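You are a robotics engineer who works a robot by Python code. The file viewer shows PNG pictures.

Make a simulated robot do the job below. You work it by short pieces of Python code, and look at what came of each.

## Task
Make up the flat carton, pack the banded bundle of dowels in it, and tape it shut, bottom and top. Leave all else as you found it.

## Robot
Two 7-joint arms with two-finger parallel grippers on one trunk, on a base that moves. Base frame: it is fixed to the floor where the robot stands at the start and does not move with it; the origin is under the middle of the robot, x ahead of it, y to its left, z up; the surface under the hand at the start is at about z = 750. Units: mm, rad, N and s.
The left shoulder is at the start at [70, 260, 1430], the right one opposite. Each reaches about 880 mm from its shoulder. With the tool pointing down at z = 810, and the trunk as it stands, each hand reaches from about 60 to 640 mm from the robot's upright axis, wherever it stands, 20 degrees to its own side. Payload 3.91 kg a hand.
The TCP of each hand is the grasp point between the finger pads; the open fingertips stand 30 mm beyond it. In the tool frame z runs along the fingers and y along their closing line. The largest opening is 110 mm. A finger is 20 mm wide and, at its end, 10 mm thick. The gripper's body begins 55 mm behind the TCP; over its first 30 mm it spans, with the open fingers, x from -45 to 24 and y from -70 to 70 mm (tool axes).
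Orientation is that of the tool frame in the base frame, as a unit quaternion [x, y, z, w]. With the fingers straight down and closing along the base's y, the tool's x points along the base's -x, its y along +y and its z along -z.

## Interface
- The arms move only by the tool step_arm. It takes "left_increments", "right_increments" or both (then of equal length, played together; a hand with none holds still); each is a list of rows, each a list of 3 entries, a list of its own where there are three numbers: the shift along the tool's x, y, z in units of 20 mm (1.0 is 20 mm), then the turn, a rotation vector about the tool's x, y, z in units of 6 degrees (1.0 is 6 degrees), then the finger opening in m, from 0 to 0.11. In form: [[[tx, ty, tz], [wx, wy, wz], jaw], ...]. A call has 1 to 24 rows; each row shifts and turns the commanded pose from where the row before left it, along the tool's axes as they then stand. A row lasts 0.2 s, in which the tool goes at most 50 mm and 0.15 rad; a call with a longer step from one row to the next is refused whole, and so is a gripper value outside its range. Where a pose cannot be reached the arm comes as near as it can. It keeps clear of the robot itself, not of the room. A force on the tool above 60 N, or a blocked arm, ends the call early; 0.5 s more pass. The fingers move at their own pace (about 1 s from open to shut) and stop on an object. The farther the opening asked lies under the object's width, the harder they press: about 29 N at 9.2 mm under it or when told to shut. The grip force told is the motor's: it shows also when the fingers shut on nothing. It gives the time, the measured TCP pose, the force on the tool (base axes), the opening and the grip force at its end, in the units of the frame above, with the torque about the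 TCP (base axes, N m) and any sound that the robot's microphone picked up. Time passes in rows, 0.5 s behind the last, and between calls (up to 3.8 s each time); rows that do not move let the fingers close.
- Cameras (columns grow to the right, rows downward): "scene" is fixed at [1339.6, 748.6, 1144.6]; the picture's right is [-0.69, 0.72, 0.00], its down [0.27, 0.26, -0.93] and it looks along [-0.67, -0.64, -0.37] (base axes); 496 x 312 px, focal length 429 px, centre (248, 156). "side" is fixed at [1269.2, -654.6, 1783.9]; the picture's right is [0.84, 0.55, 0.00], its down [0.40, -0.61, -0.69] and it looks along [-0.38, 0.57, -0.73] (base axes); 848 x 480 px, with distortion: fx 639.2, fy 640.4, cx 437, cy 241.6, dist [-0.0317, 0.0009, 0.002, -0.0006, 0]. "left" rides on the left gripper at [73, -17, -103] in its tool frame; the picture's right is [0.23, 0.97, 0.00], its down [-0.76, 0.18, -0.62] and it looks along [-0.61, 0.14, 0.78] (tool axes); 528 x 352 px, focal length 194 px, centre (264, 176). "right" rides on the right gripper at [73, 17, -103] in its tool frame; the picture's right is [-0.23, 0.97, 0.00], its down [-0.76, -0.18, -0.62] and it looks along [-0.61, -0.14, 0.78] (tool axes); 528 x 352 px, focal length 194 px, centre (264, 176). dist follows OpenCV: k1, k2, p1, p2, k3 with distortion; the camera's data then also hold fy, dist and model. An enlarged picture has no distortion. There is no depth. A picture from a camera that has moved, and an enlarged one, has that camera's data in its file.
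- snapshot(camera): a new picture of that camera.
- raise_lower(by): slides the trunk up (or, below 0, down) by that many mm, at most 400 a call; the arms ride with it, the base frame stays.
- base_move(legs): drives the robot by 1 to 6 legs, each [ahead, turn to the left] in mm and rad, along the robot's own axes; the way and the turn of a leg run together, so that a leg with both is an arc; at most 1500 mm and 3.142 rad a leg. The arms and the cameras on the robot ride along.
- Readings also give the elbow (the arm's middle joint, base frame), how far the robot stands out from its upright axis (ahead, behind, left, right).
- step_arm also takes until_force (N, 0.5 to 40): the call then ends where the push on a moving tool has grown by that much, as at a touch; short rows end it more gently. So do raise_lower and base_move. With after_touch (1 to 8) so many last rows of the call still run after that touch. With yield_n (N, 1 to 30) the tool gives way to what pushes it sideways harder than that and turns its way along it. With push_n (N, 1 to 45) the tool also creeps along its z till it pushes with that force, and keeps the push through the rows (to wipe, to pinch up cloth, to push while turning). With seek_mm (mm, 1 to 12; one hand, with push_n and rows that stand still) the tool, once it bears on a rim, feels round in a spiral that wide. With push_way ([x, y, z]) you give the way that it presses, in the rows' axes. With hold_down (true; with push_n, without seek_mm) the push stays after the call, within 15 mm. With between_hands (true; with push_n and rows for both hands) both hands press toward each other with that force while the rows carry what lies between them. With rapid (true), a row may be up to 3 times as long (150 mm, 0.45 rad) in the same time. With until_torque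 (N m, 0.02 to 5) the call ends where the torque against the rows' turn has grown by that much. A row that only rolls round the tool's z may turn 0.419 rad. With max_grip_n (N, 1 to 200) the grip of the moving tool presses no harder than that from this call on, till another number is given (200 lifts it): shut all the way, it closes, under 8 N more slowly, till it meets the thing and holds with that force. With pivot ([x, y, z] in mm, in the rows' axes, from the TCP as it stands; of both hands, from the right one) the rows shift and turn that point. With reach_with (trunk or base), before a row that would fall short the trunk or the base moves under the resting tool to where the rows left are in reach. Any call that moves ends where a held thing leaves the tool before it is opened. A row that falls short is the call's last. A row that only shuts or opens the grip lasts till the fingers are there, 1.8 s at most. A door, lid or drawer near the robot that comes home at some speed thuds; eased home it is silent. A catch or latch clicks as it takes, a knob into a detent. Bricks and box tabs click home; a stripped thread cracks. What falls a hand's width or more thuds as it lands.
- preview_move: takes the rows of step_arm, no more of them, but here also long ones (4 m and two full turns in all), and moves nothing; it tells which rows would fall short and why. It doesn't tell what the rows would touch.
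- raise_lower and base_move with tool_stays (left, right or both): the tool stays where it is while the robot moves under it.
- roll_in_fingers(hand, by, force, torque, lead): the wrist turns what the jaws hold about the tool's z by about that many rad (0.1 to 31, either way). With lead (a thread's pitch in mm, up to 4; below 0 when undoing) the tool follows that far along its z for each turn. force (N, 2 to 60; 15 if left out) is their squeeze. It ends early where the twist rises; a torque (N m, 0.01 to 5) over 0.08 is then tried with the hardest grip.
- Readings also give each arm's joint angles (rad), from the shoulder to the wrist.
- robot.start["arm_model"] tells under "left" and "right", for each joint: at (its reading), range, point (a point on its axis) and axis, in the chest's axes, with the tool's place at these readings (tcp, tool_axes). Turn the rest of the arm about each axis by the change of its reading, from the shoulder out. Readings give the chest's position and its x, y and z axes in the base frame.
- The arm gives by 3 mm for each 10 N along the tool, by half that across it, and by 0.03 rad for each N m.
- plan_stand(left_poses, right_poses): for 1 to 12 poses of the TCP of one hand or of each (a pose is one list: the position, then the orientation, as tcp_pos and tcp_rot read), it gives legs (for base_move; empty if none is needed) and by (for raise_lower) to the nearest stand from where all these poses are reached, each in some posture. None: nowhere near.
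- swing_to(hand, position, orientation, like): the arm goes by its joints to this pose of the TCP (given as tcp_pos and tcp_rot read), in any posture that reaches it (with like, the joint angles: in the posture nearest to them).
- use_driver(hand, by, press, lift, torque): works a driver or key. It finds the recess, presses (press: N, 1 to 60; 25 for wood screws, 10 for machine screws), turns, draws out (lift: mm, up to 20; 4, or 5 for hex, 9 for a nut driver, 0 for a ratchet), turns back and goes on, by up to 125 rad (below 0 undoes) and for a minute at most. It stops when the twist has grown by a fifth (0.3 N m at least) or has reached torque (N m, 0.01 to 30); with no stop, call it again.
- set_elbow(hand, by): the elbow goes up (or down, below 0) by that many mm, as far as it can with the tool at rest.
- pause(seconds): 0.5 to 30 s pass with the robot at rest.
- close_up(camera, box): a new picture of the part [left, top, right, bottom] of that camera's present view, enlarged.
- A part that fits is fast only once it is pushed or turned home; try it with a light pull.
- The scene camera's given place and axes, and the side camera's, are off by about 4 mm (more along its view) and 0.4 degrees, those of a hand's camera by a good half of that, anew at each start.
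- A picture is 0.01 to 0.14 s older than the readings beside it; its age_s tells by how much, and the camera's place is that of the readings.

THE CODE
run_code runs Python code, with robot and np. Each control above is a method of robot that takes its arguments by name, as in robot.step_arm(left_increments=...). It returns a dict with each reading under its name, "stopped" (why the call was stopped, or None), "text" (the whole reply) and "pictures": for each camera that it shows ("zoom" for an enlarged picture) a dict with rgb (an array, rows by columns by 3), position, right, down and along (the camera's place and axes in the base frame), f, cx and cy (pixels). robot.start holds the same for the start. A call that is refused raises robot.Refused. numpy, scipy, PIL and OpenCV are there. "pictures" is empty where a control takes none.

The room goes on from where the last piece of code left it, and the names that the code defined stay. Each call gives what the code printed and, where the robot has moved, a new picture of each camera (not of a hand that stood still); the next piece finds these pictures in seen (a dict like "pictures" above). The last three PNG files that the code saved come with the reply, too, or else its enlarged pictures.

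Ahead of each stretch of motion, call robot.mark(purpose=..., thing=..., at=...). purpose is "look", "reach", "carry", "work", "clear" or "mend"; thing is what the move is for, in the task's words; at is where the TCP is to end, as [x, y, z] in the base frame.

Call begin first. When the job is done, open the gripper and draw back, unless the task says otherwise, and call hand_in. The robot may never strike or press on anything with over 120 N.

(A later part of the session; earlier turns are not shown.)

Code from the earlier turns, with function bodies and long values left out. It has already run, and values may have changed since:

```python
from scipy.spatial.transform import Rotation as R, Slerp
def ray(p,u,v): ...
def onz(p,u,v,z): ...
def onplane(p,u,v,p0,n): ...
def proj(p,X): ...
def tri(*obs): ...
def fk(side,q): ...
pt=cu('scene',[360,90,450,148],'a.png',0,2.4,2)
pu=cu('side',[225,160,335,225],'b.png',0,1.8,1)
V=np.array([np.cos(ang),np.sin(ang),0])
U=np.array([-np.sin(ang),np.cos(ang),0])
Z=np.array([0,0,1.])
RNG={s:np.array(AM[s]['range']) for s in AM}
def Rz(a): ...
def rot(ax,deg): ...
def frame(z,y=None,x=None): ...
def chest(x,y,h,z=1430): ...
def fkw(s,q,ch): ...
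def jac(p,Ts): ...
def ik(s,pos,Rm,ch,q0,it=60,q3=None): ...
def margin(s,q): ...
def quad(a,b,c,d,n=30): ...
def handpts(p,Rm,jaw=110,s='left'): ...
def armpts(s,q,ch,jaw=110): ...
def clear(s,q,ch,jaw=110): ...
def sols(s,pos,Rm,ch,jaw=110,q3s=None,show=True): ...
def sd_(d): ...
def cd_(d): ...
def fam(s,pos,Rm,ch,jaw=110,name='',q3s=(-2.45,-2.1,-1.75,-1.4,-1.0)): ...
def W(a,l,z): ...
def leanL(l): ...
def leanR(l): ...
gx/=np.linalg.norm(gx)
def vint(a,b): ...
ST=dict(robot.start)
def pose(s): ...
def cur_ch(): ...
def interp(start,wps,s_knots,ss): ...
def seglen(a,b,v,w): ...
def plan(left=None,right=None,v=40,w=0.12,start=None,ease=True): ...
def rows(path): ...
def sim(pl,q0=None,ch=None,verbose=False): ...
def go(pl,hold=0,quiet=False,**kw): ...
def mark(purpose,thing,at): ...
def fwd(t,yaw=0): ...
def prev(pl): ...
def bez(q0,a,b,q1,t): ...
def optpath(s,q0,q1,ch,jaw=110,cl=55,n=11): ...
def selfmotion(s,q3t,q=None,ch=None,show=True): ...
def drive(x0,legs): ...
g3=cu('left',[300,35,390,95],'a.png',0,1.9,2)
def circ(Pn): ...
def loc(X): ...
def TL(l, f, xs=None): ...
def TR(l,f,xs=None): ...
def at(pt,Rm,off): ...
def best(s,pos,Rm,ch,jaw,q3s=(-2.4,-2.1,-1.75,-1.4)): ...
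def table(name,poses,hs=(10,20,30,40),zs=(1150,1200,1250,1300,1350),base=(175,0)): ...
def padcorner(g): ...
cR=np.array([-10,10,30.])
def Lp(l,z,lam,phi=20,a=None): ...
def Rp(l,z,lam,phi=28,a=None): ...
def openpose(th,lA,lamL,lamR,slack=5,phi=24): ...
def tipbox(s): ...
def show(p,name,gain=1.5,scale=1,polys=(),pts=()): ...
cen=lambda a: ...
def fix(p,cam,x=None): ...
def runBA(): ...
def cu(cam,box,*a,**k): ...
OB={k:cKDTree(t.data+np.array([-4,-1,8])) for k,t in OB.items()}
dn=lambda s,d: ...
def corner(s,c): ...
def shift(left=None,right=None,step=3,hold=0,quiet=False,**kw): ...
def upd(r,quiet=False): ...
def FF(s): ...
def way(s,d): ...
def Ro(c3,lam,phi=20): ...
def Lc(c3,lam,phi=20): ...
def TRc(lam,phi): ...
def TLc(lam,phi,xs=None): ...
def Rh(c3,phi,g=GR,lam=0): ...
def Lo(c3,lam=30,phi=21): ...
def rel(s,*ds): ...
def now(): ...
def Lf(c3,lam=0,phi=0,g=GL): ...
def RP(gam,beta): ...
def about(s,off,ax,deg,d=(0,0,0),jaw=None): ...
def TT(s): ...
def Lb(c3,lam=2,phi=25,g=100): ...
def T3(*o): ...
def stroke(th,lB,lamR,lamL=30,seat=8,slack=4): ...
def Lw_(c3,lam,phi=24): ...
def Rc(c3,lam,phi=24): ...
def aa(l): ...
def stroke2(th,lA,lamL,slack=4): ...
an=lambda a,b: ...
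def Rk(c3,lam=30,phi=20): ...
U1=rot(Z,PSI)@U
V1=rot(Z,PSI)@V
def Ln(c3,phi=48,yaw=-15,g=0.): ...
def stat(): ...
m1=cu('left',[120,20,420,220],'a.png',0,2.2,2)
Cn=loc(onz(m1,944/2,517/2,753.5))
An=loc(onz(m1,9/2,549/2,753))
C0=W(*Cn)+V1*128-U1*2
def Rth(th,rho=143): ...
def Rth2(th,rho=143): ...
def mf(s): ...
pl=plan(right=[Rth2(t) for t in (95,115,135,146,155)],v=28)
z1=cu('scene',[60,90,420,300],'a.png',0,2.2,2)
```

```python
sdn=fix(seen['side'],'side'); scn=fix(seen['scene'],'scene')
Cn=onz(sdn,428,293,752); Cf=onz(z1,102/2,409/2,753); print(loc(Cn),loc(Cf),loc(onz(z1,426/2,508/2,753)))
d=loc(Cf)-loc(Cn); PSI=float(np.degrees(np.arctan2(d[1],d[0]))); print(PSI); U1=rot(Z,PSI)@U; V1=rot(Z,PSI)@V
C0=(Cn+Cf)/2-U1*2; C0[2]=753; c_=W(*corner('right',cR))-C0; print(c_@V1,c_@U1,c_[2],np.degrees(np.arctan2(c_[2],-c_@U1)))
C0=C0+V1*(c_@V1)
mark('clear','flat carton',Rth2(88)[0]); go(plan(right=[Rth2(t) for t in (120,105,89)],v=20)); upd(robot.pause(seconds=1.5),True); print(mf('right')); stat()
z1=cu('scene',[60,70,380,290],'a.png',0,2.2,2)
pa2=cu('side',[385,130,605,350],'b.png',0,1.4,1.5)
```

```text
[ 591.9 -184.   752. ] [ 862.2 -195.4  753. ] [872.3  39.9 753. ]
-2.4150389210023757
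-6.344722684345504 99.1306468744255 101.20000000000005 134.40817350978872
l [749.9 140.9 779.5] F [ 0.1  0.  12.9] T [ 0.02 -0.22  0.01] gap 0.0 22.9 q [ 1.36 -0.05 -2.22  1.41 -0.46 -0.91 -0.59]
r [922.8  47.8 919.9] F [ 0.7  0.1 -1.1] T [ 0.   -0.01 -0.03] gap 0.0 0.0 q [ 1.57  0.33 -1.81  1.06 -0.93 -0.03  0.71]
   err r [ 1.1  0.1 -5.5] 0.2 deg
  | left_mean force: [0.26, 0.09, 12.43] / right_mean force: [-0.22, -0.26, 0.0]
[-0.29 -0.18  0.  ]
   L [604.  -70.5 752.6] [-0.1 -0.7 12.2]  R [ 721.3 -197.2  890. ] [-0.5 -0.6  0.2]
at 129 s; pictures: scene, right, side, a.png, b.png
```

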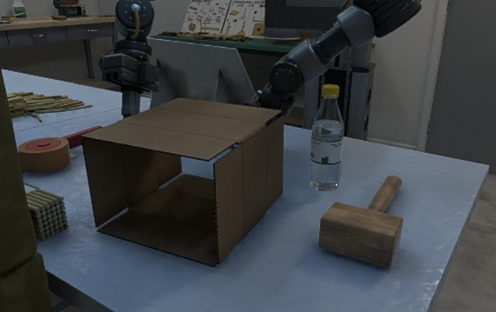

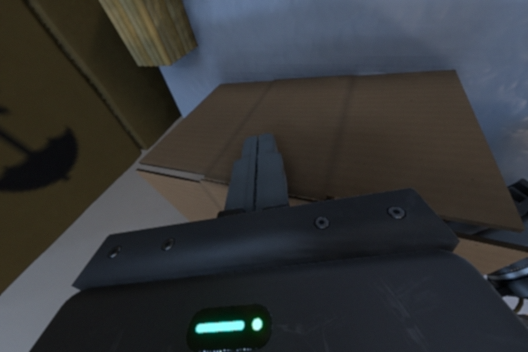

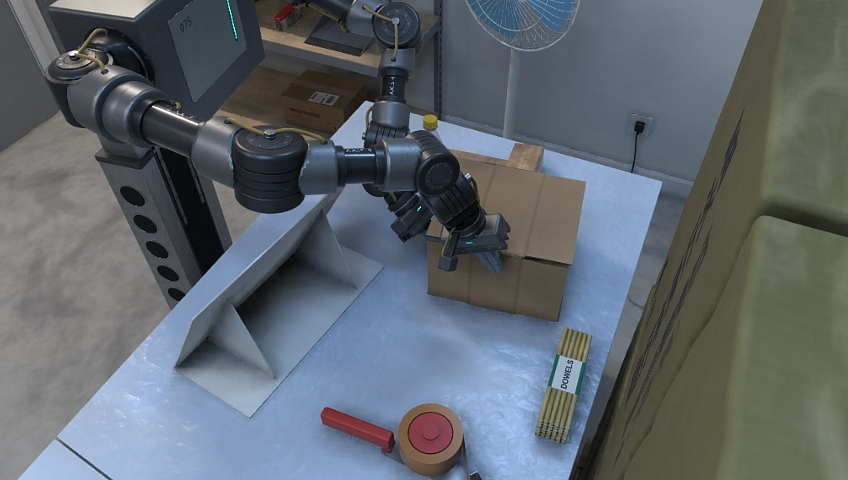

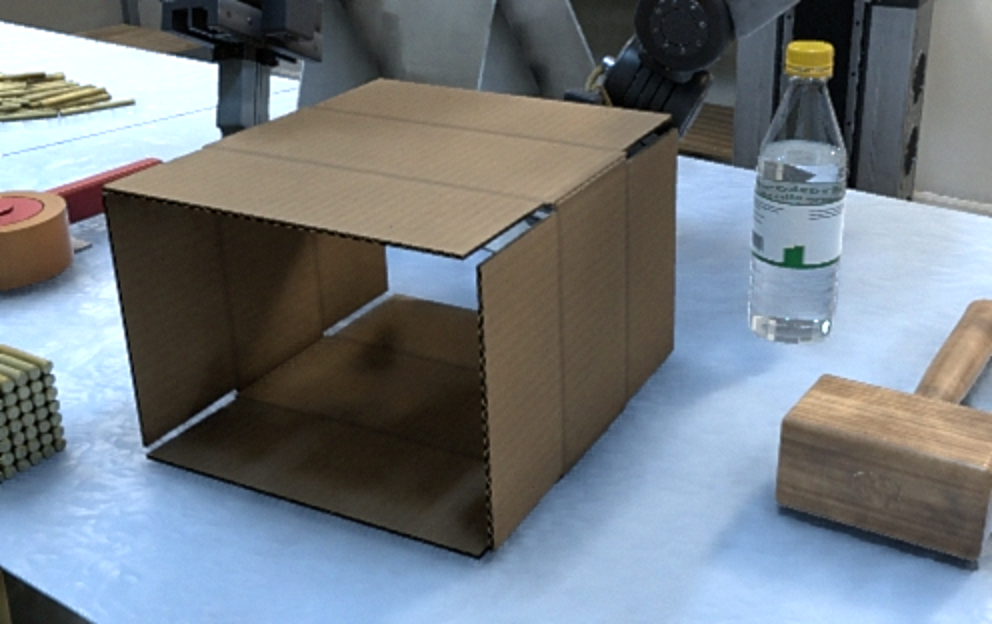

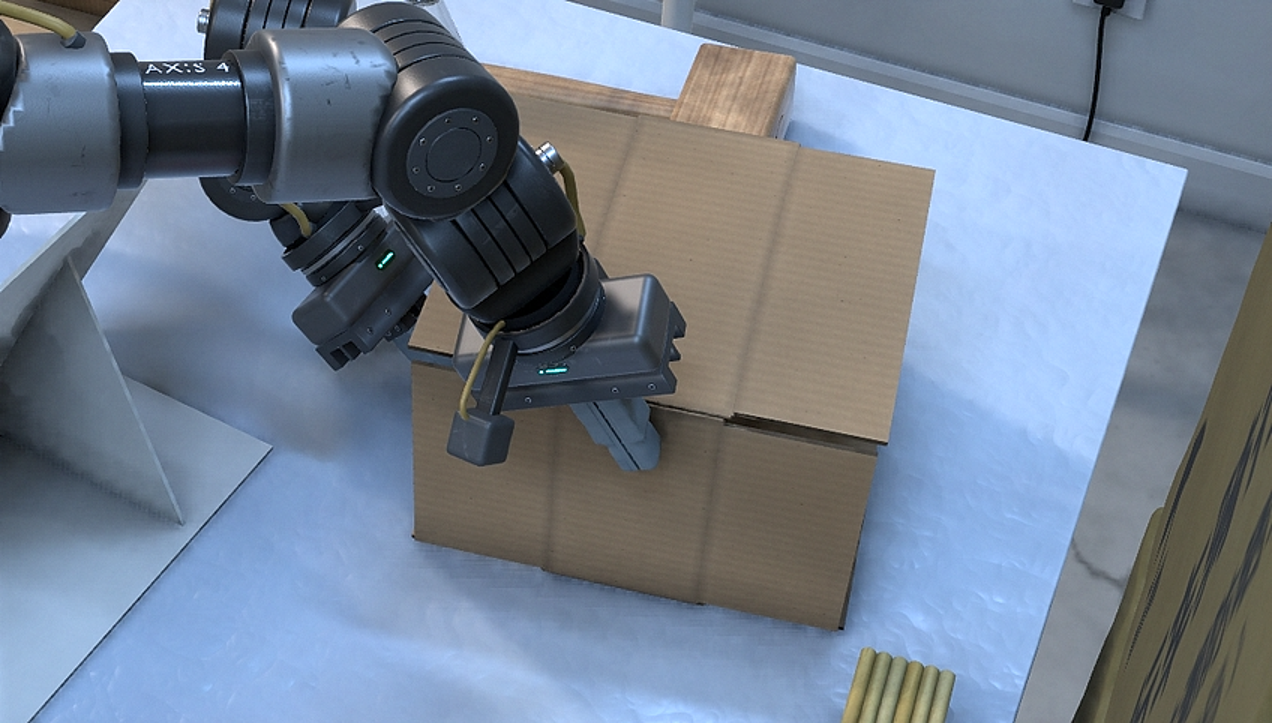

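```python
import inspect, time
stat()
```

```text
   L [604.  -70.5 752.6] [-0.1 -0.7 12.2]  R [ 721.3 -197.2  890. ] [-0.5 -0.6  0.2]
at 129 s; pictures: none, as the robot has not moved
```

```python
p1=cu('side',[0,0,848,480],'a.png',0,1.3,1.5)
p2=cu('scene',[0,0,496,312],'b.png',0,1.3,2)
print(RNG)
```

```text
{'left': array([[-1.152,  2.967],
       [-0.401,  2.566],
       [-2.566,  2.566],
       [ 0.035,  2.513],
       [-1.466,  1.466],
       [-2.007,  2.007],
       [-3.002,  3.002]]), 'right': array([[-1.152,  2.967],
       [-0.401,  2.566],
       [-2.566,  2.566],
       [ 0.035,  2.513],
       [-1.466,  1.466],
       [-2.007,  2.007],
       [-3.002,  3.002]])}
at 129 s; pictures: a.png, b.png
```

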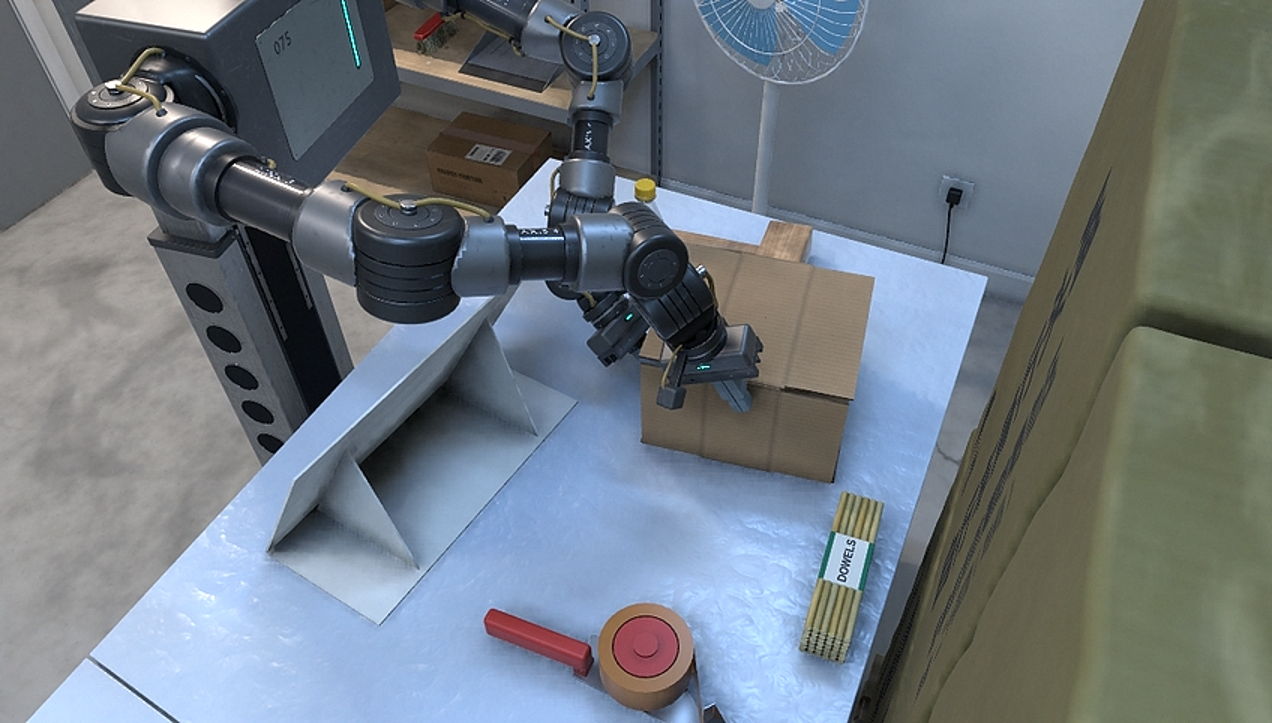

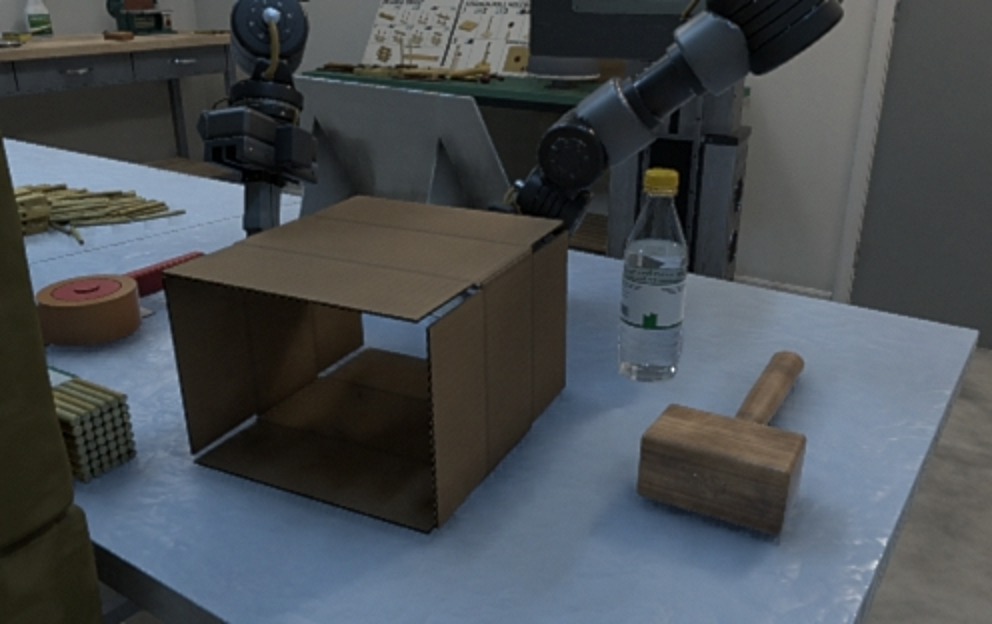

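```python
pg=cu('side',[310,380,510,480],'a.png',0,1.3,1.5)
print(pg['rgb'].shape)
r=robot.snapshot(camera='right'); pr=fix(r['pictures']['right'],'right'); show(pr,'b.png',1.3,2)
r=robot.snapshot(camera='left'); pl_=fix(r['pictures']['left'],'left'); show(pl_,'c.png',1.5,2)
import os; print([f for f in os.listdir('.')][:100])
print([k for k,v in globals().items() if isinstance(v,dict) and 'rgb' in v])
```

```text
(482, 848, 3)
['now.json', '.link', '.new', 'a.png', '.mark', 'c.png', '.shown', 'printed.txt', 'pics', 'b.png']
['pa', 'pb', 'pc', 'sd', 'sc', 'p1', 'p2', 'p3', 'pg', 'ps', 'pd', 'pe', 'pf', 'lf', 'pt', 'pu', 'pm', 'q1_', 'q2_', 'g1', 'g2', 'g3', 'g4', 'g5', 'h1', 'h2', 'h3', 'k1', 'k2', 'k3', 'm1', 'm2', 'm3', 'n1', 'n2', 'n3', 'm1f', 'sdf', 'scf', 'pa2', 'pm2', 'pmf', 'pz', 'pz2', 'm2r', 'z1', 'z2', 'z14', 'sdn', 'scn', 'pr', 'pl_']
at 129 s; pictures: a.png, b.png, c.png
```

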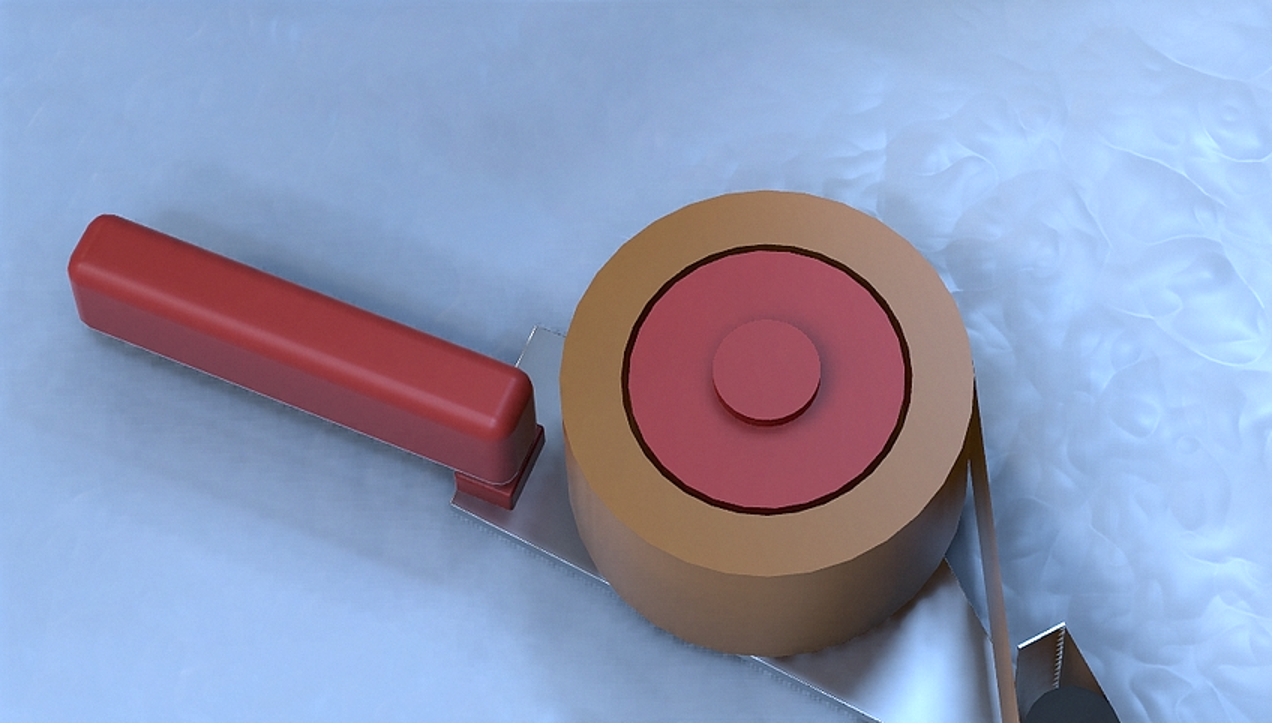

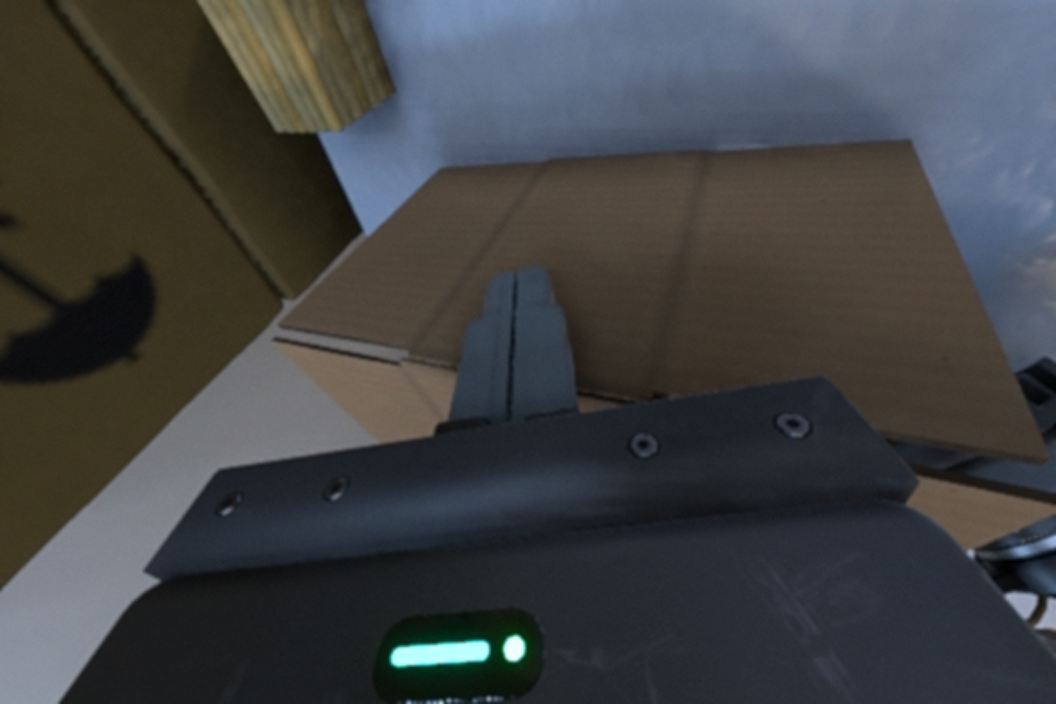

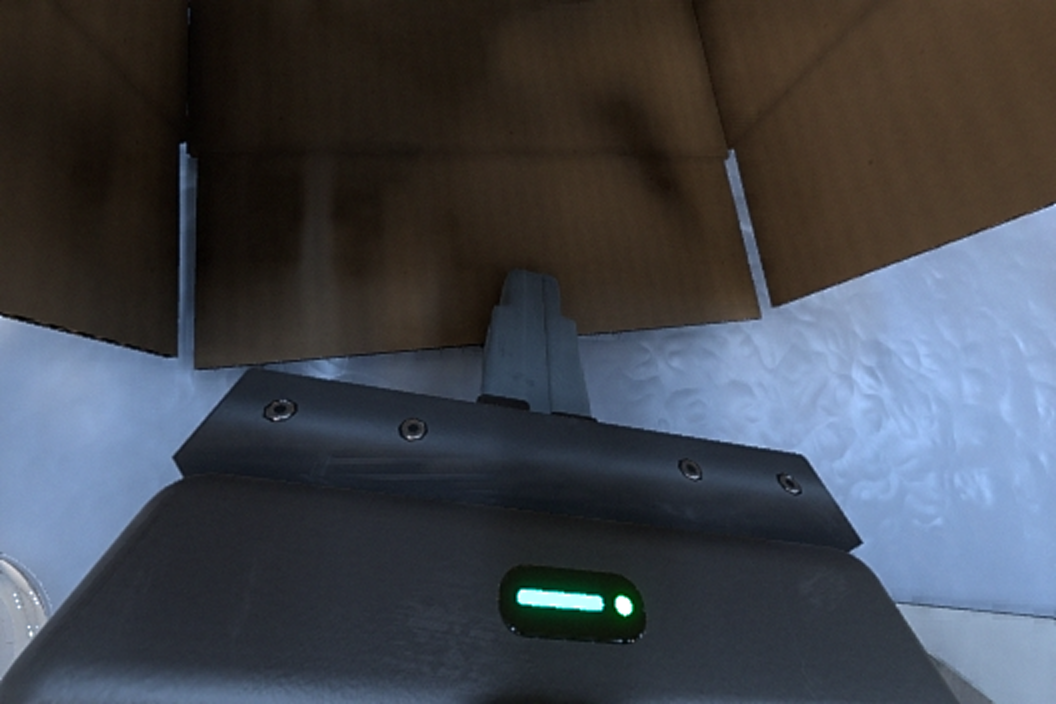

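```python
RO=np.array([1098.,-291,778]); gx=np.array([gx[0],gx[1],0.]); gx/=np.linalg.norm(gx); gn=np.cross(Z,gx)
def G_(X): d=np.array(X)-RO; return np.array([d@gx,d@gn,d[2]]).round(1)
for nm,u,v,z in [('plate rear low',451,502,752),('plate low mid',608,583,752),('plate low mid2',752,657,752),('plate low front',880,722,752),('plate rear up',535,327,752),('plate up front',947,560,752),('plate up front2',990,640,752),
   ('blade tip top',1064,624,803),('blade tip bot',1018,648,752),('handle top end1',100,214,793),('handle top end2',70,262,793),('handle top f1',532,375,793),('handle top f2',500,432,793),('handle bot',85,325,764),('handle bot f',495,485,764),('tape at roll',972,360,803),('tape low',1017,722,803)]:
    X=onz(pg,u/1.5,v/1.5,z); print(nm,X.round(1),G_(X))
print(gx, loc(RO))
for k in ['g1','g2','g3','g4','g5','h1','h2','h3','k1','k2','k3','m1','m2','m3','n1','n2','n3','pt','pu','q1_','q2_','ps','pd','pe','pf']:
    p=globals()[k]; print(k,p['rgb'].shape,np.round(p['position']),np.round(p['along'],2),round(p['f']))
print(os.listdir('pics')[:20],len(os.listdir('pics')))
```

```text
plate rear low [ 920.8 -302.4  752. ] [-173.7   37.   -26. ]
plate low mid [ 969.1 -297.6  752. ] [-125.8   28.5  -26. ]
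plate low mid2 [1012.2 -293.3  752. ] [-83.2  21.  -26. ]
plate low front [1049.5 -289.4  752. ] [-46.3  14.7 -26. ]
plate rear up [ 909.7 -248.7  752. ] [-169.8   91.7  -26. ]
plate up front [1040.9 -242.9  752. ] [-42.   61.8 -26. ]
plate up front2 [1061.9 -255.2  752. ] [-25.1  44.2 -26. ]
blade tip top [1085.5 -261.4  803. ] [-4.  31.9 25. ]
blade tip bot [1069.1 -253.   752. ] [-17.5  44.4 -26. ]
handle top end1 [ 805.3 -302.9  793. ] [-285.    67.8   15. ]
handle top end2 [ 807.9 -318.4  793. ] [-286.7   52.2   15. ]
handle top f1 [ 931.4 -276.4  793. ] [-156.4   59.1   15. ]
handle top f2 [ 933.8 -294.   793. ] [-158.8   41.6   15. ]
handle bot [ 810.2 -320.8  764. ] [-285.1   49.2  -14. ]
handle bot f [ 931.8 -296.3  764. ] [-161.4   39.9  -14. ]
tape at roll [1028.8 -213.4  803. ] [-45.6  93.4  25. ]
tape low [1088.6 -289.   803. ] [-8.5  4.5 25. ]
[0.963 0.271 0.   ] [ 766.8 -590.5  778. ]
g1 (352, 528, 3) [ 558.  232. 1214.] [-0.15 -0.66 -0.74] 683
g2 (352, 528, 3) [ 501. -379. 1139.] [ 0.35  0.93 -0.07] 525
g3 (352, 528, 3) [ 735.  230. 1213.] [-0.15 -0.66 -0.74] 1138
g4 (352, 528, 3) [ 735.  230. 1213.] [-0.15 -0.66 -0.74] 620
g5 (352, 528, 3) [ 735.  230. 1213.] [-0.15 -0.66 -0.74] 853
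h1 (312, 496, 3) [1340.  749. 1145.] [-0.67 -0.64 -0.37] 1454
h2 (312, 496, 3) [1340.  749. 1145.] [-0.67 -0.64 -0.37] 942
h3 (482, 848, 3) [1269. -655. 1784.] [-0.38  0.57 -0.73] 1018
k1 (352, 528, 3) [ 735.  230. 1213.] [-0.15 -0.66 -0.74] 731
k2 (482, 848, 3) [1269. -655. 1784.] [-0.38  0.57 -0.73] 2190
k3 (352, 528, 3) [ 677. -381. 1136.] [ 0.35  0.93 -0.07] 620
m1 (352, 528, 3) [718. 157. 915.] [ 0.19 -0.13 -0.97] 341
m2 (312, 496, 3) [1339.  749. 1144.] [-0.67 -0.64 -0.36] 818
m3 (482, 848, 3) [1269. -655. 1784.] [-0.38  0.57 -0.73] 1538
n1 (352, 528, 3) [807. 401. 966.] [-0.2  -0.37 -0.91] 284
n2 (352, 528, 3) [ 894. -125.  912.] [ 0.21  0.72 -0.66] 310
n3 (312, 496, 3) [1340.  749. 1145.] [-0.67 -0.64 -0.37] 787
pt (312, 496, 3) [1340.  749. 1145.] [-0.67 -0.64 -0.37] 2306
pu (482, 848, 3) [1269. -655. 1784.] [-0.38  0.57 -0.73] 4720
q1_ (482, 848, 3) [1269. -655. 1784.] [-0.38  0.57 -0.73] 946
q2_ (312, 496, 3) [1340.  749. 1145.] [-0.67 -0.64 -0.37] 836
ps (312, 496, 3) [1340.  749. 1145.] [-0.67 -0.64 -0.37] 1672
pd (312, 496, 3) [1340.  749. 1145.] [-0.67 -0.64 -0.37] 1783
pe (482, 848, 3) [1269. -655. 1784.] [-0.38  0.57 -0.73] 2188
pf (352, 528, 3) [427. 372. 996.] [ 0.61  0.14 -0.78] 341
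['011_zoom.png', '106_zoom.png', '001_scene.png', '149_right.json', '137_side.png', '090_zoom.json', '075_zoom.png', '130_zoom.png', '083_left.json', '021_zoom.png', '175_scene.json', '054_left.png', '212_zoom.png', '106_zoom.json', '087_zoom.png', '196_side.json', '178_zoom.json', '199_zoom.png', '001_right.png', '190_zoom.png'] 608
at 129 s; pictures: none, as the robot has not moved
```

```python
show(pt,'a.png',1.5,2); show(pu,'b.png',1.4,1.3); show(g3,'c.png',1.4,2)
```

```text
at 129 s; pictures: a.png, b.png, c.png
```

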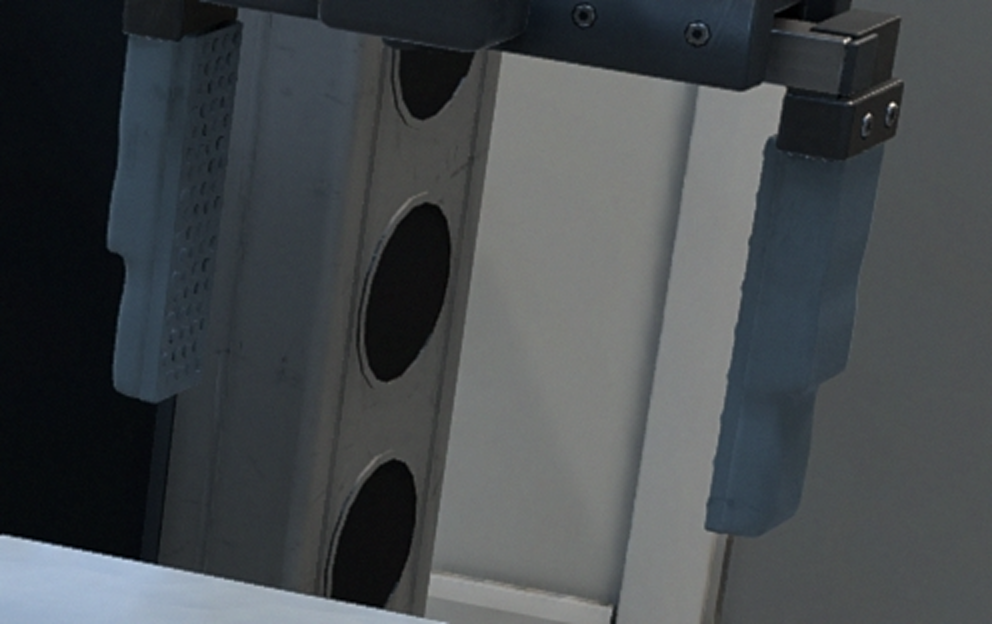

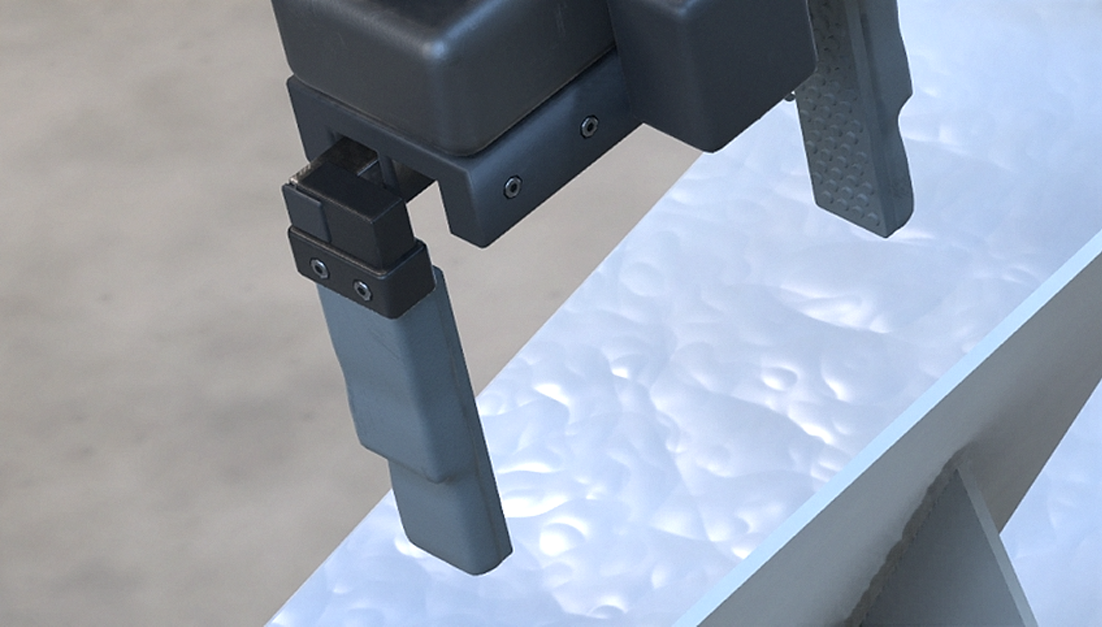

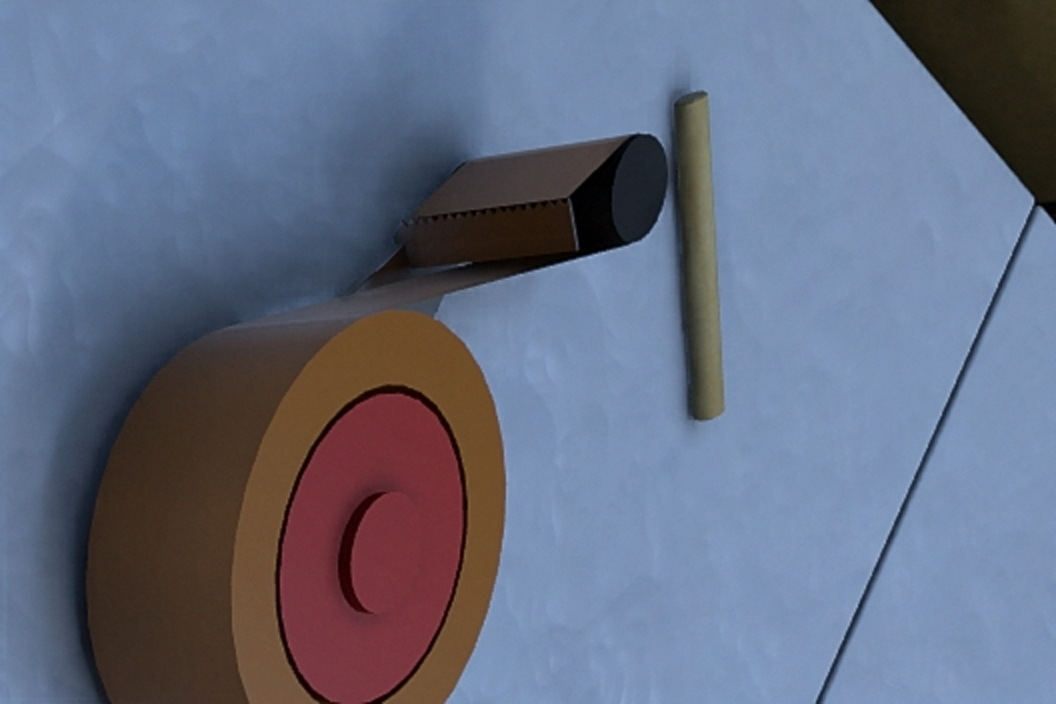

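```python
print({k:(t.data.min(0).round(),t.data.max(0).round()) for k,t in OB.items()})
print(G_(onz(pg,1018/1.5,648/1.5,803)))
def gunR(psi,al):
    g=rot(Z,psi)@V; a=cd_(al)*g-sd_(al)*Z; n=sd_(al)*g+cd_(al)*Z
    return np.array([a,n,np.cross(a,n)]).T
def grip(beta,s=-190,hn=53,dz=0,dyaw=-4):
    # tool pose in gun frame (gx,gn,gz); camera on +gz side
    Rg=rot(Z,dyaw)@frame([cd_(beta),0,-sd_(beta)],x=[sd_(beta),0,cd_(beta)])
    return np.array([s,hn,dz],float),Rg
GP=[((x,50+(-158-x)*.075,0),17) for x in np.arange(-165,-276,-12.)]+[((-93+40*cd_(t),73+40*sd_(t),z),16) for t in range(0,360,30) for z in (-12,12)]+[((0,0,z),13) for z in (-14,0,14)]
GPp=np.array([a for a,r in GP],float); GPr=np.array([r for a,r in GP],float)
def gclear(ro,Rg):
    P=ro+GPp@Rg.T
    return {k:round(float((t.query(P)[0]-GPr).min())) for k,t in OB.items() if k!='gun'}
def hclear(s,p,Rm,jaw):
    L=handpts(p,Rm,jaw,s)+[(p-190*Rm[:,2],48),(p-140*Rm[:,2],38)]
    P=np.array([a for a,r in L]); rr=np.array([r for a,r in L])
    return {k:round(float((t.query(P)[0]-rr).min())) for k,t in OB.items() if k!='gun'}
def tool_of(ro,Rg,gr): return ro+Rg@gr[0],Rg@gr[1]
def boxclear(c,psi):
    g=rot(Z,psi)@V; u=np.cross(Z,g)
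    P=np.array([W(c[0],c[1],z)+g*a+u*b for z in (760,800,850) for a,b in [(a,b) for a in np.linspace(-120,120,13) for b in (-85,85)]+[(a,b) for a in (-120,120) for b in np.linspace(-85,85,9)]])
    return min(t.query(P)[0].min() for t in OB.values())
for beta in (35,45):
  for al in (15,25):
    print('beta',beta,'al',al)
    for psi in (-40,-30,-20,-10,0,10):
        out=[]
        for a in (660,690,720,750):
            bb=None
            for l in range(-160,100,10):
                if boxclear((a,l),psi)<15: continue
                g=rot(Z,psi)@V; m=1e9
                for z,al_ in ((868,al),(810,al),(810,45)):
                    ro=W(a,l,z)-g*132; Rg=gunR(psi,al_); p,Rm=tool_of(ro,Rg,grip(beta))
                    m=min(m,min(gclear(ro,Rg).values()),min(hclear('right',p,Rm,24).values()))
                if bb is None or m>bb[0]: bb=(m,l)
            out.append('a%d: %s'%(a,bb))
        print('  psi',psi,out)
```

```text
{'board': (array([ 482., -381.,  753.]), array([ 684.,   43., 1016.])), 'bottle': (array([597., 262., 753.]), array([658., 324., 969.])), 'mallet': (array([571., 389., 750.]), array([828., 536., 809.])), 'gun': (array([ 803., -322.,  765.]), array([1110., -193.,  808.])), 'dowels': (array([1081., -132.,  750.]), array([1178.,   75.,  812.]))}
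[-13.3  22.5  25. ]
beta 35 al 15
  psi -40 ['a660: (55, -140)', 'a690: (39, -140)', 'a720: (26, -140)', 'a750: (22, -150)']
  psi -30 ['a660: (56, -100)', 'a690: (41, -90)', 'a720: (31, -90)', 'a750: (21, -100)']
  psi -20 ['a660: (55, -50)', 'a690: (35, -40)', 'a720: (25, -40)', 'a750: (20, -40)']
  psi -10 ['a660: (41, -20)', 'a690: (28, 0)', 'a720: (17, 10)', 'a750: (12, 0)']
  psi 0 ['a660: (15, -10)', 'a690: (12, 50)', 'a720: (4, 50)', 'a750: (2, 60)']
  psi 10 ['a660: (-12, 10)', 'a690: (-10, -40)', 'a720: (-10, 50)', 'a750: (-12, 40)']
beta 35 al 25
  psi -40 ['a660: (55, -140)', 'a690: (39, -140)', 'a720: (31, -140)', 'a750: (26, -150)']
  psi -30 ['a660: (56, -100)', 'a690: (42, -90)', 'a720: (31, -90)', 'a750: (25, -90)']
  psi -20 ['a660: (55, -50)', 'a690: (35, -40)', 'a720: (27, -40)', 'a750: (24, -40)']
  psi -10 ['a660: (41, -20)', 'a690: (28, 0)', 'a720: (16, 0)', 'a750: (16, 10)']
  psi 0 ['a660: (15, -10)', 'a690: (11, 50)', 'a720: (9, 50)', 'a750: (7, 50)']
  psi 10 ['a660: (-12, 10)', 'a690: (-12, -50)', 'a720: (-10, 40)', 'a750: (-13, 30)']
beta 45 al 15
  psi -40 ['a660: (40, -130)', 'a690: (27, -130)', 'a720: (15, -140)', 'a750: (19, -150)']
  psi -30 ['a660: (45, -80)', 'a690: (29, -80)', 'a720: (23, -80)', 'a750: (15, -100)']
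  psi -20 ['a660: (38, -40)', 'a690: (26, -30)', 'a720: (16, -30)', 'a750: (20, -40)']
  psi -10 ['a660: (19, -20)', 'a690: (16, 10)', 'a720: (11, 10)', 'a750: (11, 10)']
  psi 0 ['a660: (-7, -10)', 'a690: (2, 50)', 'a720: (1, 60)', 'a750: (2, 60)']
  psi 10 ['a660: (-13, -50)', 'a690: (-16, 20)', 'a720: (-14, 40)', 'a750: (-13, 70)']
beta 45 al 25
  psi -40 ['a660: (47, -120)', 'a690: (27, -130)', 'a720: (24, -130)', 'a750: (23, -140)']
  psi -30 ['a660: (45, -80)', 'a690: (29, -80)', 'a720: (23, -80)', 'a750: (22, -90)']
  psi -20 ['a660: (38, -40)', 'a690: (26, -30)', 'a720: (18, -30)', 'a750: (23, -40)']
  psi -10 ['a660: (19, -20)', 'a690: (16, 10)', 'a720: (14, 10)', 'a750: (16, 10)']
  psi 0 ['a660: (-7, -10)', 'a690: (5, 50)', 'a720: (2, 60)', 'a750: (7, 50)']
  psi 10 ['a660: (-12, -60)', 'a690: (-14, 20)', 'a720: (-13, 20)', 'a750: (-10, 70)']
at 129 s; pictures: none, as the robot has not moved
```

```python
Rg0=np.array([gx,gn,Z]).T
t0=time.time()
table('pick b35/45/55',[('right',*tool_of(RO,Rg0,grip(b)),50) for b in (35,45,55)],hs=(-10,0,10,20,30),zs=(1200,1260,1320,1380,1430))
def stroke(c,psi,zt,beta,a0=60,a1=20,a2=45):
    g=rot(Z,psi)@V; C=W(c[0],c[1],0)
    return [('right',*tool_of(C+g*d+Z*z,gunR(psi,al),grip(beta)),24) for d,z,al in ((132,zt-50,a0),(-132,zt-50,a1),(-132,zt-50,a2))]
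for zt in (942,856):
    table('stroke zt %d'%zt,stroke((650,-45),-20,zt,45),hs=(0,10,20,30),zs=(1200,1260,1320,1380))
print(time.time()-t0)
```

```text
== pick b35/45/55
 h -10 1200: -31(1.0)/ -21(0.9)/   2(0.8)  1260: -34(0.7)/ -28(0.7)/  -7(0.5)  1320:  --     /  --     /  --       1380:  --     /  --     /  --       1430:  --     /  --     /  --     
 h 0 1200: -13(1.2)/  -2(1.2)/  26(1.1)  1260: -28(1.0)/  -4(1.0)/  26(0.9)  1320: -30(0.7)/ -12(0.7)/  16(0.6)  1380:  --     /  --     /  --       1430:  --     /  --     /  --     
 h 10 1200:  -2(1.4)/  11(1.4)/  42(1.4)  1260: -15(1.2)/  13(1.2)/  44(1.2)  1320: -21(1.0)/  10(1.0)/  41(1.0)  1380: -30(0.5)/  -4(0.6)/  27(0.6)  1430:  --     /  --     /  --     
 h 20 1200:   3(1.6)/  20(1.6)/  51(1.5)  1260:  -3(1.4)/  24(1.4)/  56(1.4)  1320:  -4(1.1)/  25(1.2)/  58(1.2)  1380: -12(0.8)/  20(0.9)/  52(0.9)  1430:  --     / -14(0.4)/  28(0.4)
 h 30 1200:   4(1.6)/  23(1.7)/  53(1.6)  1260:   8(1.5)/  32(1.5)/  64(1.5)  1320:  10(1.2)/  38(1.3)/  68(1.3)  1380:   5(0.9)/  36(1.0)/  66(1.0)  1430: -16(0.4)/  23(0.6)/  56(0.7)
== stroke zt 942
 h 0 1200: 202(0.8)/ 104(2.2)/  83(2.1)  1260: 202(0.8)/ 104(2.1)/  83(2.1)  1320: 202(0.7)/ 104(2.0)/  83(2.0)  1380: 202(0.5)/ 104(1.8)/  83(1.9)
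 h 10 1200: 202(1.2)/ 104(2.3)/  83(2.3)  1260: 202(1.1)/ 104(2.2)/  83(2.2)  1320: 202(1.1)/ 104(2.1)/  83(2.2)  1380: 202(1.0)/ 104(1.9)/  83(2.1)
 h 20 1200: 202(1.4)/  --     /  83(2.4)  1260: 202(1.4)/  88(2.3)/  83(2.4)  1320: 202(1.4)/ 104(2.2)/  83(2.3)  1380: 202(1.3)/ 104(2.0)/  83(2.2)
 h 30 1200: 202(1.6)/  --     /  --       1260: 202(1.6)/  --     /  --       1320: 202(1.6)/ 104(2.3)/  83(2.4)  1380: 202(1.5)/ 104(2.1)/  84(2.3)
== stroke zt 856
 h 0 1200: 139(0.8)/  62(2.1)/  41(2.1)  1260: 142(0.7)/  62(1.9)/  41(2.0)  1320:  --     /  62(1.7)/  41(1.9)  1380:  --     /  62(1.5)/  41(1.7)
 h 10 1200: 163(1.1)/  62(2.2)/  41(2.2)  1260: 168(1.0)/  62(2.0)/  41(2.1)  1320: 168(0.9)/  62(1.8)/  41(2.0)  1380: 166(0.7)/  62(1.6)/  41(1.9)
 h 20 1200: 170(1.4)/  62(2.3)/  41(2.3)  1260: 170(1.3)/  62(2.1)/  41(2.2)  1320: 170(1.2)/  62(1.9)/  41(2.1)  1380: 170(1.1)/  62(1.7)/  41(2.0)
 h 30 1200: 170(1.6)/  --     /  --       1260: 170(1.6)/  62(2.2)/  41(2.4)  1320: 170(1.5)/  62(2.0)/  41(2.2)  1380: 170(1.3)/  62(1.7)/  41(2.1)
9.570881366729736
at 129 s; pictures: none, as the robot has not moved
```

```python
from scipy.spatial import cKDTree
X_=np.array([1.,0,0]); Y_=np.array([0,1.,0])
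def rect(o,a,b,step=8):
    na=max(2,int(np.linalg.norm(a)/step)+1); nb=max(2,int(np.linalg.norm(b)/step)+1)
    return np.array([np.array(o,float)+np.array(a)*i+np.array(b)*j for i in np.linspace(0,1,na) for j in np.linspace(0,1,nb)])
# tube in its own frame: x long, y wide, z axis (centre at 0)
TUBE=np.vstack([rect((-120,sy*85,-136),(240,0,0),(0,0,272)) for sy in (-1,1)]+[rect((sx*120,-85,-132),(0,170,0),(0,0,264)) for sx in (-1,1)])
# present pose: tube z = -V1, tube y = +Z, tube x = -U1
Rt0=np.array([-U1,Z,-V1]).T; print(np.linalg.det(Rt0))
Ct0=W(727,-189.5,750+86.5)+U1*120
print(loc(Ct0))
def tubeedges(C,Rm):
    return [[C+Rm@np.array(x) for x in [(-120,sy*85,-136),(120,sy*85,-136),(120,sy*85,136),(-120,sy*85,136)]] for sy in (-1,1)]
pa=cu('side',[380,130,640,340]); show(pa,'a.png',1.3,1.3,polys=tubeedges(Ct0,Rt0))
pb=cu('scene',[60,80,310,280]); show(pb,'b.png',1.5,2,polys=tubeedges(Ct0,Rt0))
OB['carton']=cKDTree(Ct0+TUBE@Rt0.T)
def Lpinch(a,l,z,yaw,jaw): 
    zt=rot(Z,yaw)@V; return (W(a,l,z),frame(zt,x=-U),jaw)
pL,RL=pose('left')
for yaw in (-10,-20):
  for l in (-10,-30):
    P=Lpinch(608,l,922,yaw,44); pre=(P[0]-P[1][:,2]*62,P[1],44)
    mid=(W(545,-45,815),Slerp([0,1],R.from_matrix([RL,P[1]]))(.2).as_matrix(),15)
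    print(yaw,l); pl=plan(left=[mid,pre]); q=sim(pl)
    print('   at pinch',clear('left',ik('left',P[0],P[1],cur_ch(),q['left'])[0],cur_ch(),44))
```

```text
1.0
[732.1 -69.6 836.5]
-10 -10
sim left 15 rows err 0 margin 0.01 {'board': 27, 'bottle': 43, 'mallet': 200, 'gun': 382, 'dowels': 323, 'carton': 11, 'table': 11} end [ 1.21  0.08 -1.93  1.76 -1.31 -2.   -1.52]
   arm-arm 173
   at pinch {'board': 51, 'bottle': 45, 'mallet': 207, 'gun': 430, 'dowels': 340, 'carton': 21, 'table': 105}
-10 -30
sim left 15 rows err 0 margin 0.01 {'board': 11, 'bottle': 55, 'mallet': 201, 'gun': 382, 'dowels': 323, 'carton': 11, 'table': 11} end [ 1.18  0.03 -1.89  1.71 -1.36 -2.   -1.51]
   arm-arm 173
   at pinch {'board': 29, 'bottle': 64, 'mallet': 225, 'gun': 413, 'dowels': 327, 'carton': 21, 'table': 105}
-20 -10
sim left 16 rows err 0 margin 0.01 {'board': 38, 'bottle': 21, 'mallet': 185, 'gun': 382, 'dowels': 322, 'carton': 10, 'table': 11} end [ 1.34  0.05 -2.16  1.8  -1.46 -1.96 -1.17]
   arm-arm 173
   at pinch {'board': 53, 'bottle': 35, 'mallet': 185, 'gun': 436, 'dowels': 337, 'carton': 18, 'table': 101}
-20 -30
sim left 16 rows err 0 margin 0.01 {'board': 34, 'bottle': 38, 'mallet': 202, 'gun': 382, 'dowels': 322, 'carton': 10, 'table': 11} end [ 1.33  0.   -2.15  1.75 -1.46 -1.93 -1.18]
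   arm-arm 174
   at pinch {'board': 44, 'bottle': 51, 'mallet': 201, 'gun': 423, 'dowels': 329, 'carton': 20, 'table': 106}
at 129 s; pictures: a.png, b.png
```

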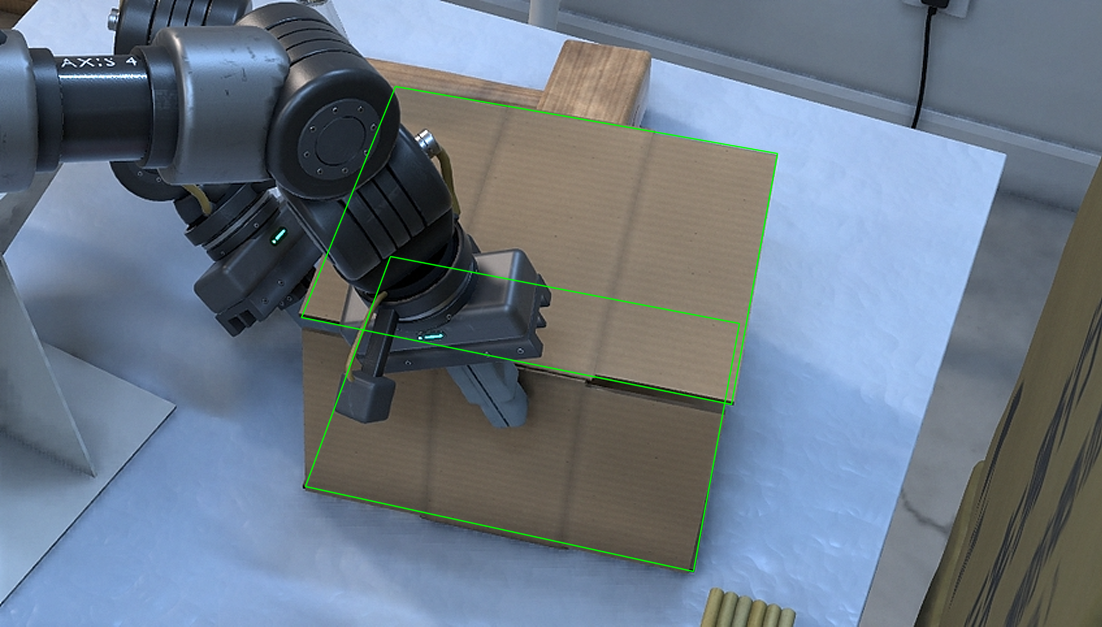

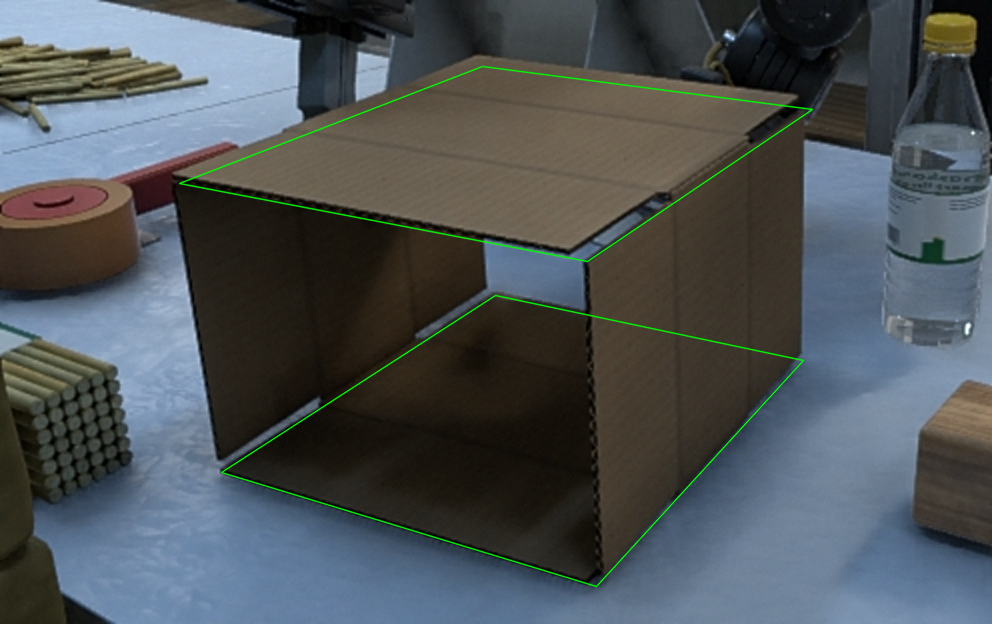

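```python
print(T3((pa,395,87,1.3),(pb,797,95,2)),T3((pa,302,315,1.3),(pb,478,55,2)),T3((pa,776,155,1.3),(pb,570,250,2)),T3((pa,732,403,1.3),(pb,174,174,2)))
def Lpinch(l,yaw,pit,jaw,depth=72,zh=923.5):
    # flap plane pitched up by pit about its hinge; tool lies in that plane, yawed in it
    Hh=Ct0-V1*50; Hh[2]=zh; Hh=Hh+U1*(l-loc(Hh)[1])
    Rp=rot(U1,pit); Rm=Rp@frame(rot(Z,yaw)@V1,x=-U1)
    return (Hh+Rp@(-V1*depth),Rm,jaw),Hh,Rp
for yaw,l,pit in ((-15,-25,14),(-12,-20,14),(-15,-25,18)):
    P,Hh,Rp=Lpinch(l,yaw,pit,56); pre=(P[0]-V1*58,P[1],56)
    mid=(W(545,-48,815),Slerp([0,1],R.from_matrix([RL,P[1]]))(.2).as_matrix(),15)
    print(yaw,l,pit,loc(P[0])); pl=plan(left=[mid,pre,P]); q=sim(pl)
```

```text
(array([602.9,  46.2, 928.9]), [0.5, 0.5]) (array([ 592.1, -187. ,  928.3]), [0.9, 0.9]) (array([872.7,  36.6, 925.7]), [0.4, 0.4]) (array([ 862.9, -198.1,  925.6]), [0.2, 0.2])
-15 -25 14 [614.1 -22.1 940.9]
sim left 16 rows err 0 margin 0.01 {'board': 30, 'bottle': 55, 'mallet': 208, 'gun': 383, 'dowels': 324, 'carton': 7, 'table': 12} end [ 1.76 -0.18 -2.56  1.76 -0.59 -1.3  -1.45]
   arm-arm 143
-12 -20 14 [614.3 -17.1 940.9]
sim left 16 rows err 0 margin 0.01 {'board': 29, 'bottle': 54, 'mallet': 209, 'gun': 383, 'dowels': 323, 'carton': 8, 'table': 12} end [ 1.75 -0.27 -2.56  1.72 -0.97 -1.26 -1.06]
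   arm-arm 149
-15 -25 18 [615.5 -22.2 945.7]
sim left 16 rows err 0 margin 0.01 {'board': 32, 'bottle': 55, 'mallet': 208, 'gun': 383, 'dowels': 324, 'carton': 1, 'table': 11} end [ 1.81 -0.18 -2.56  1.78 -0.58 -1.21 -1.43]
   arm-arm 142
at 129 s; pictures: none, as the robot has not moved
```

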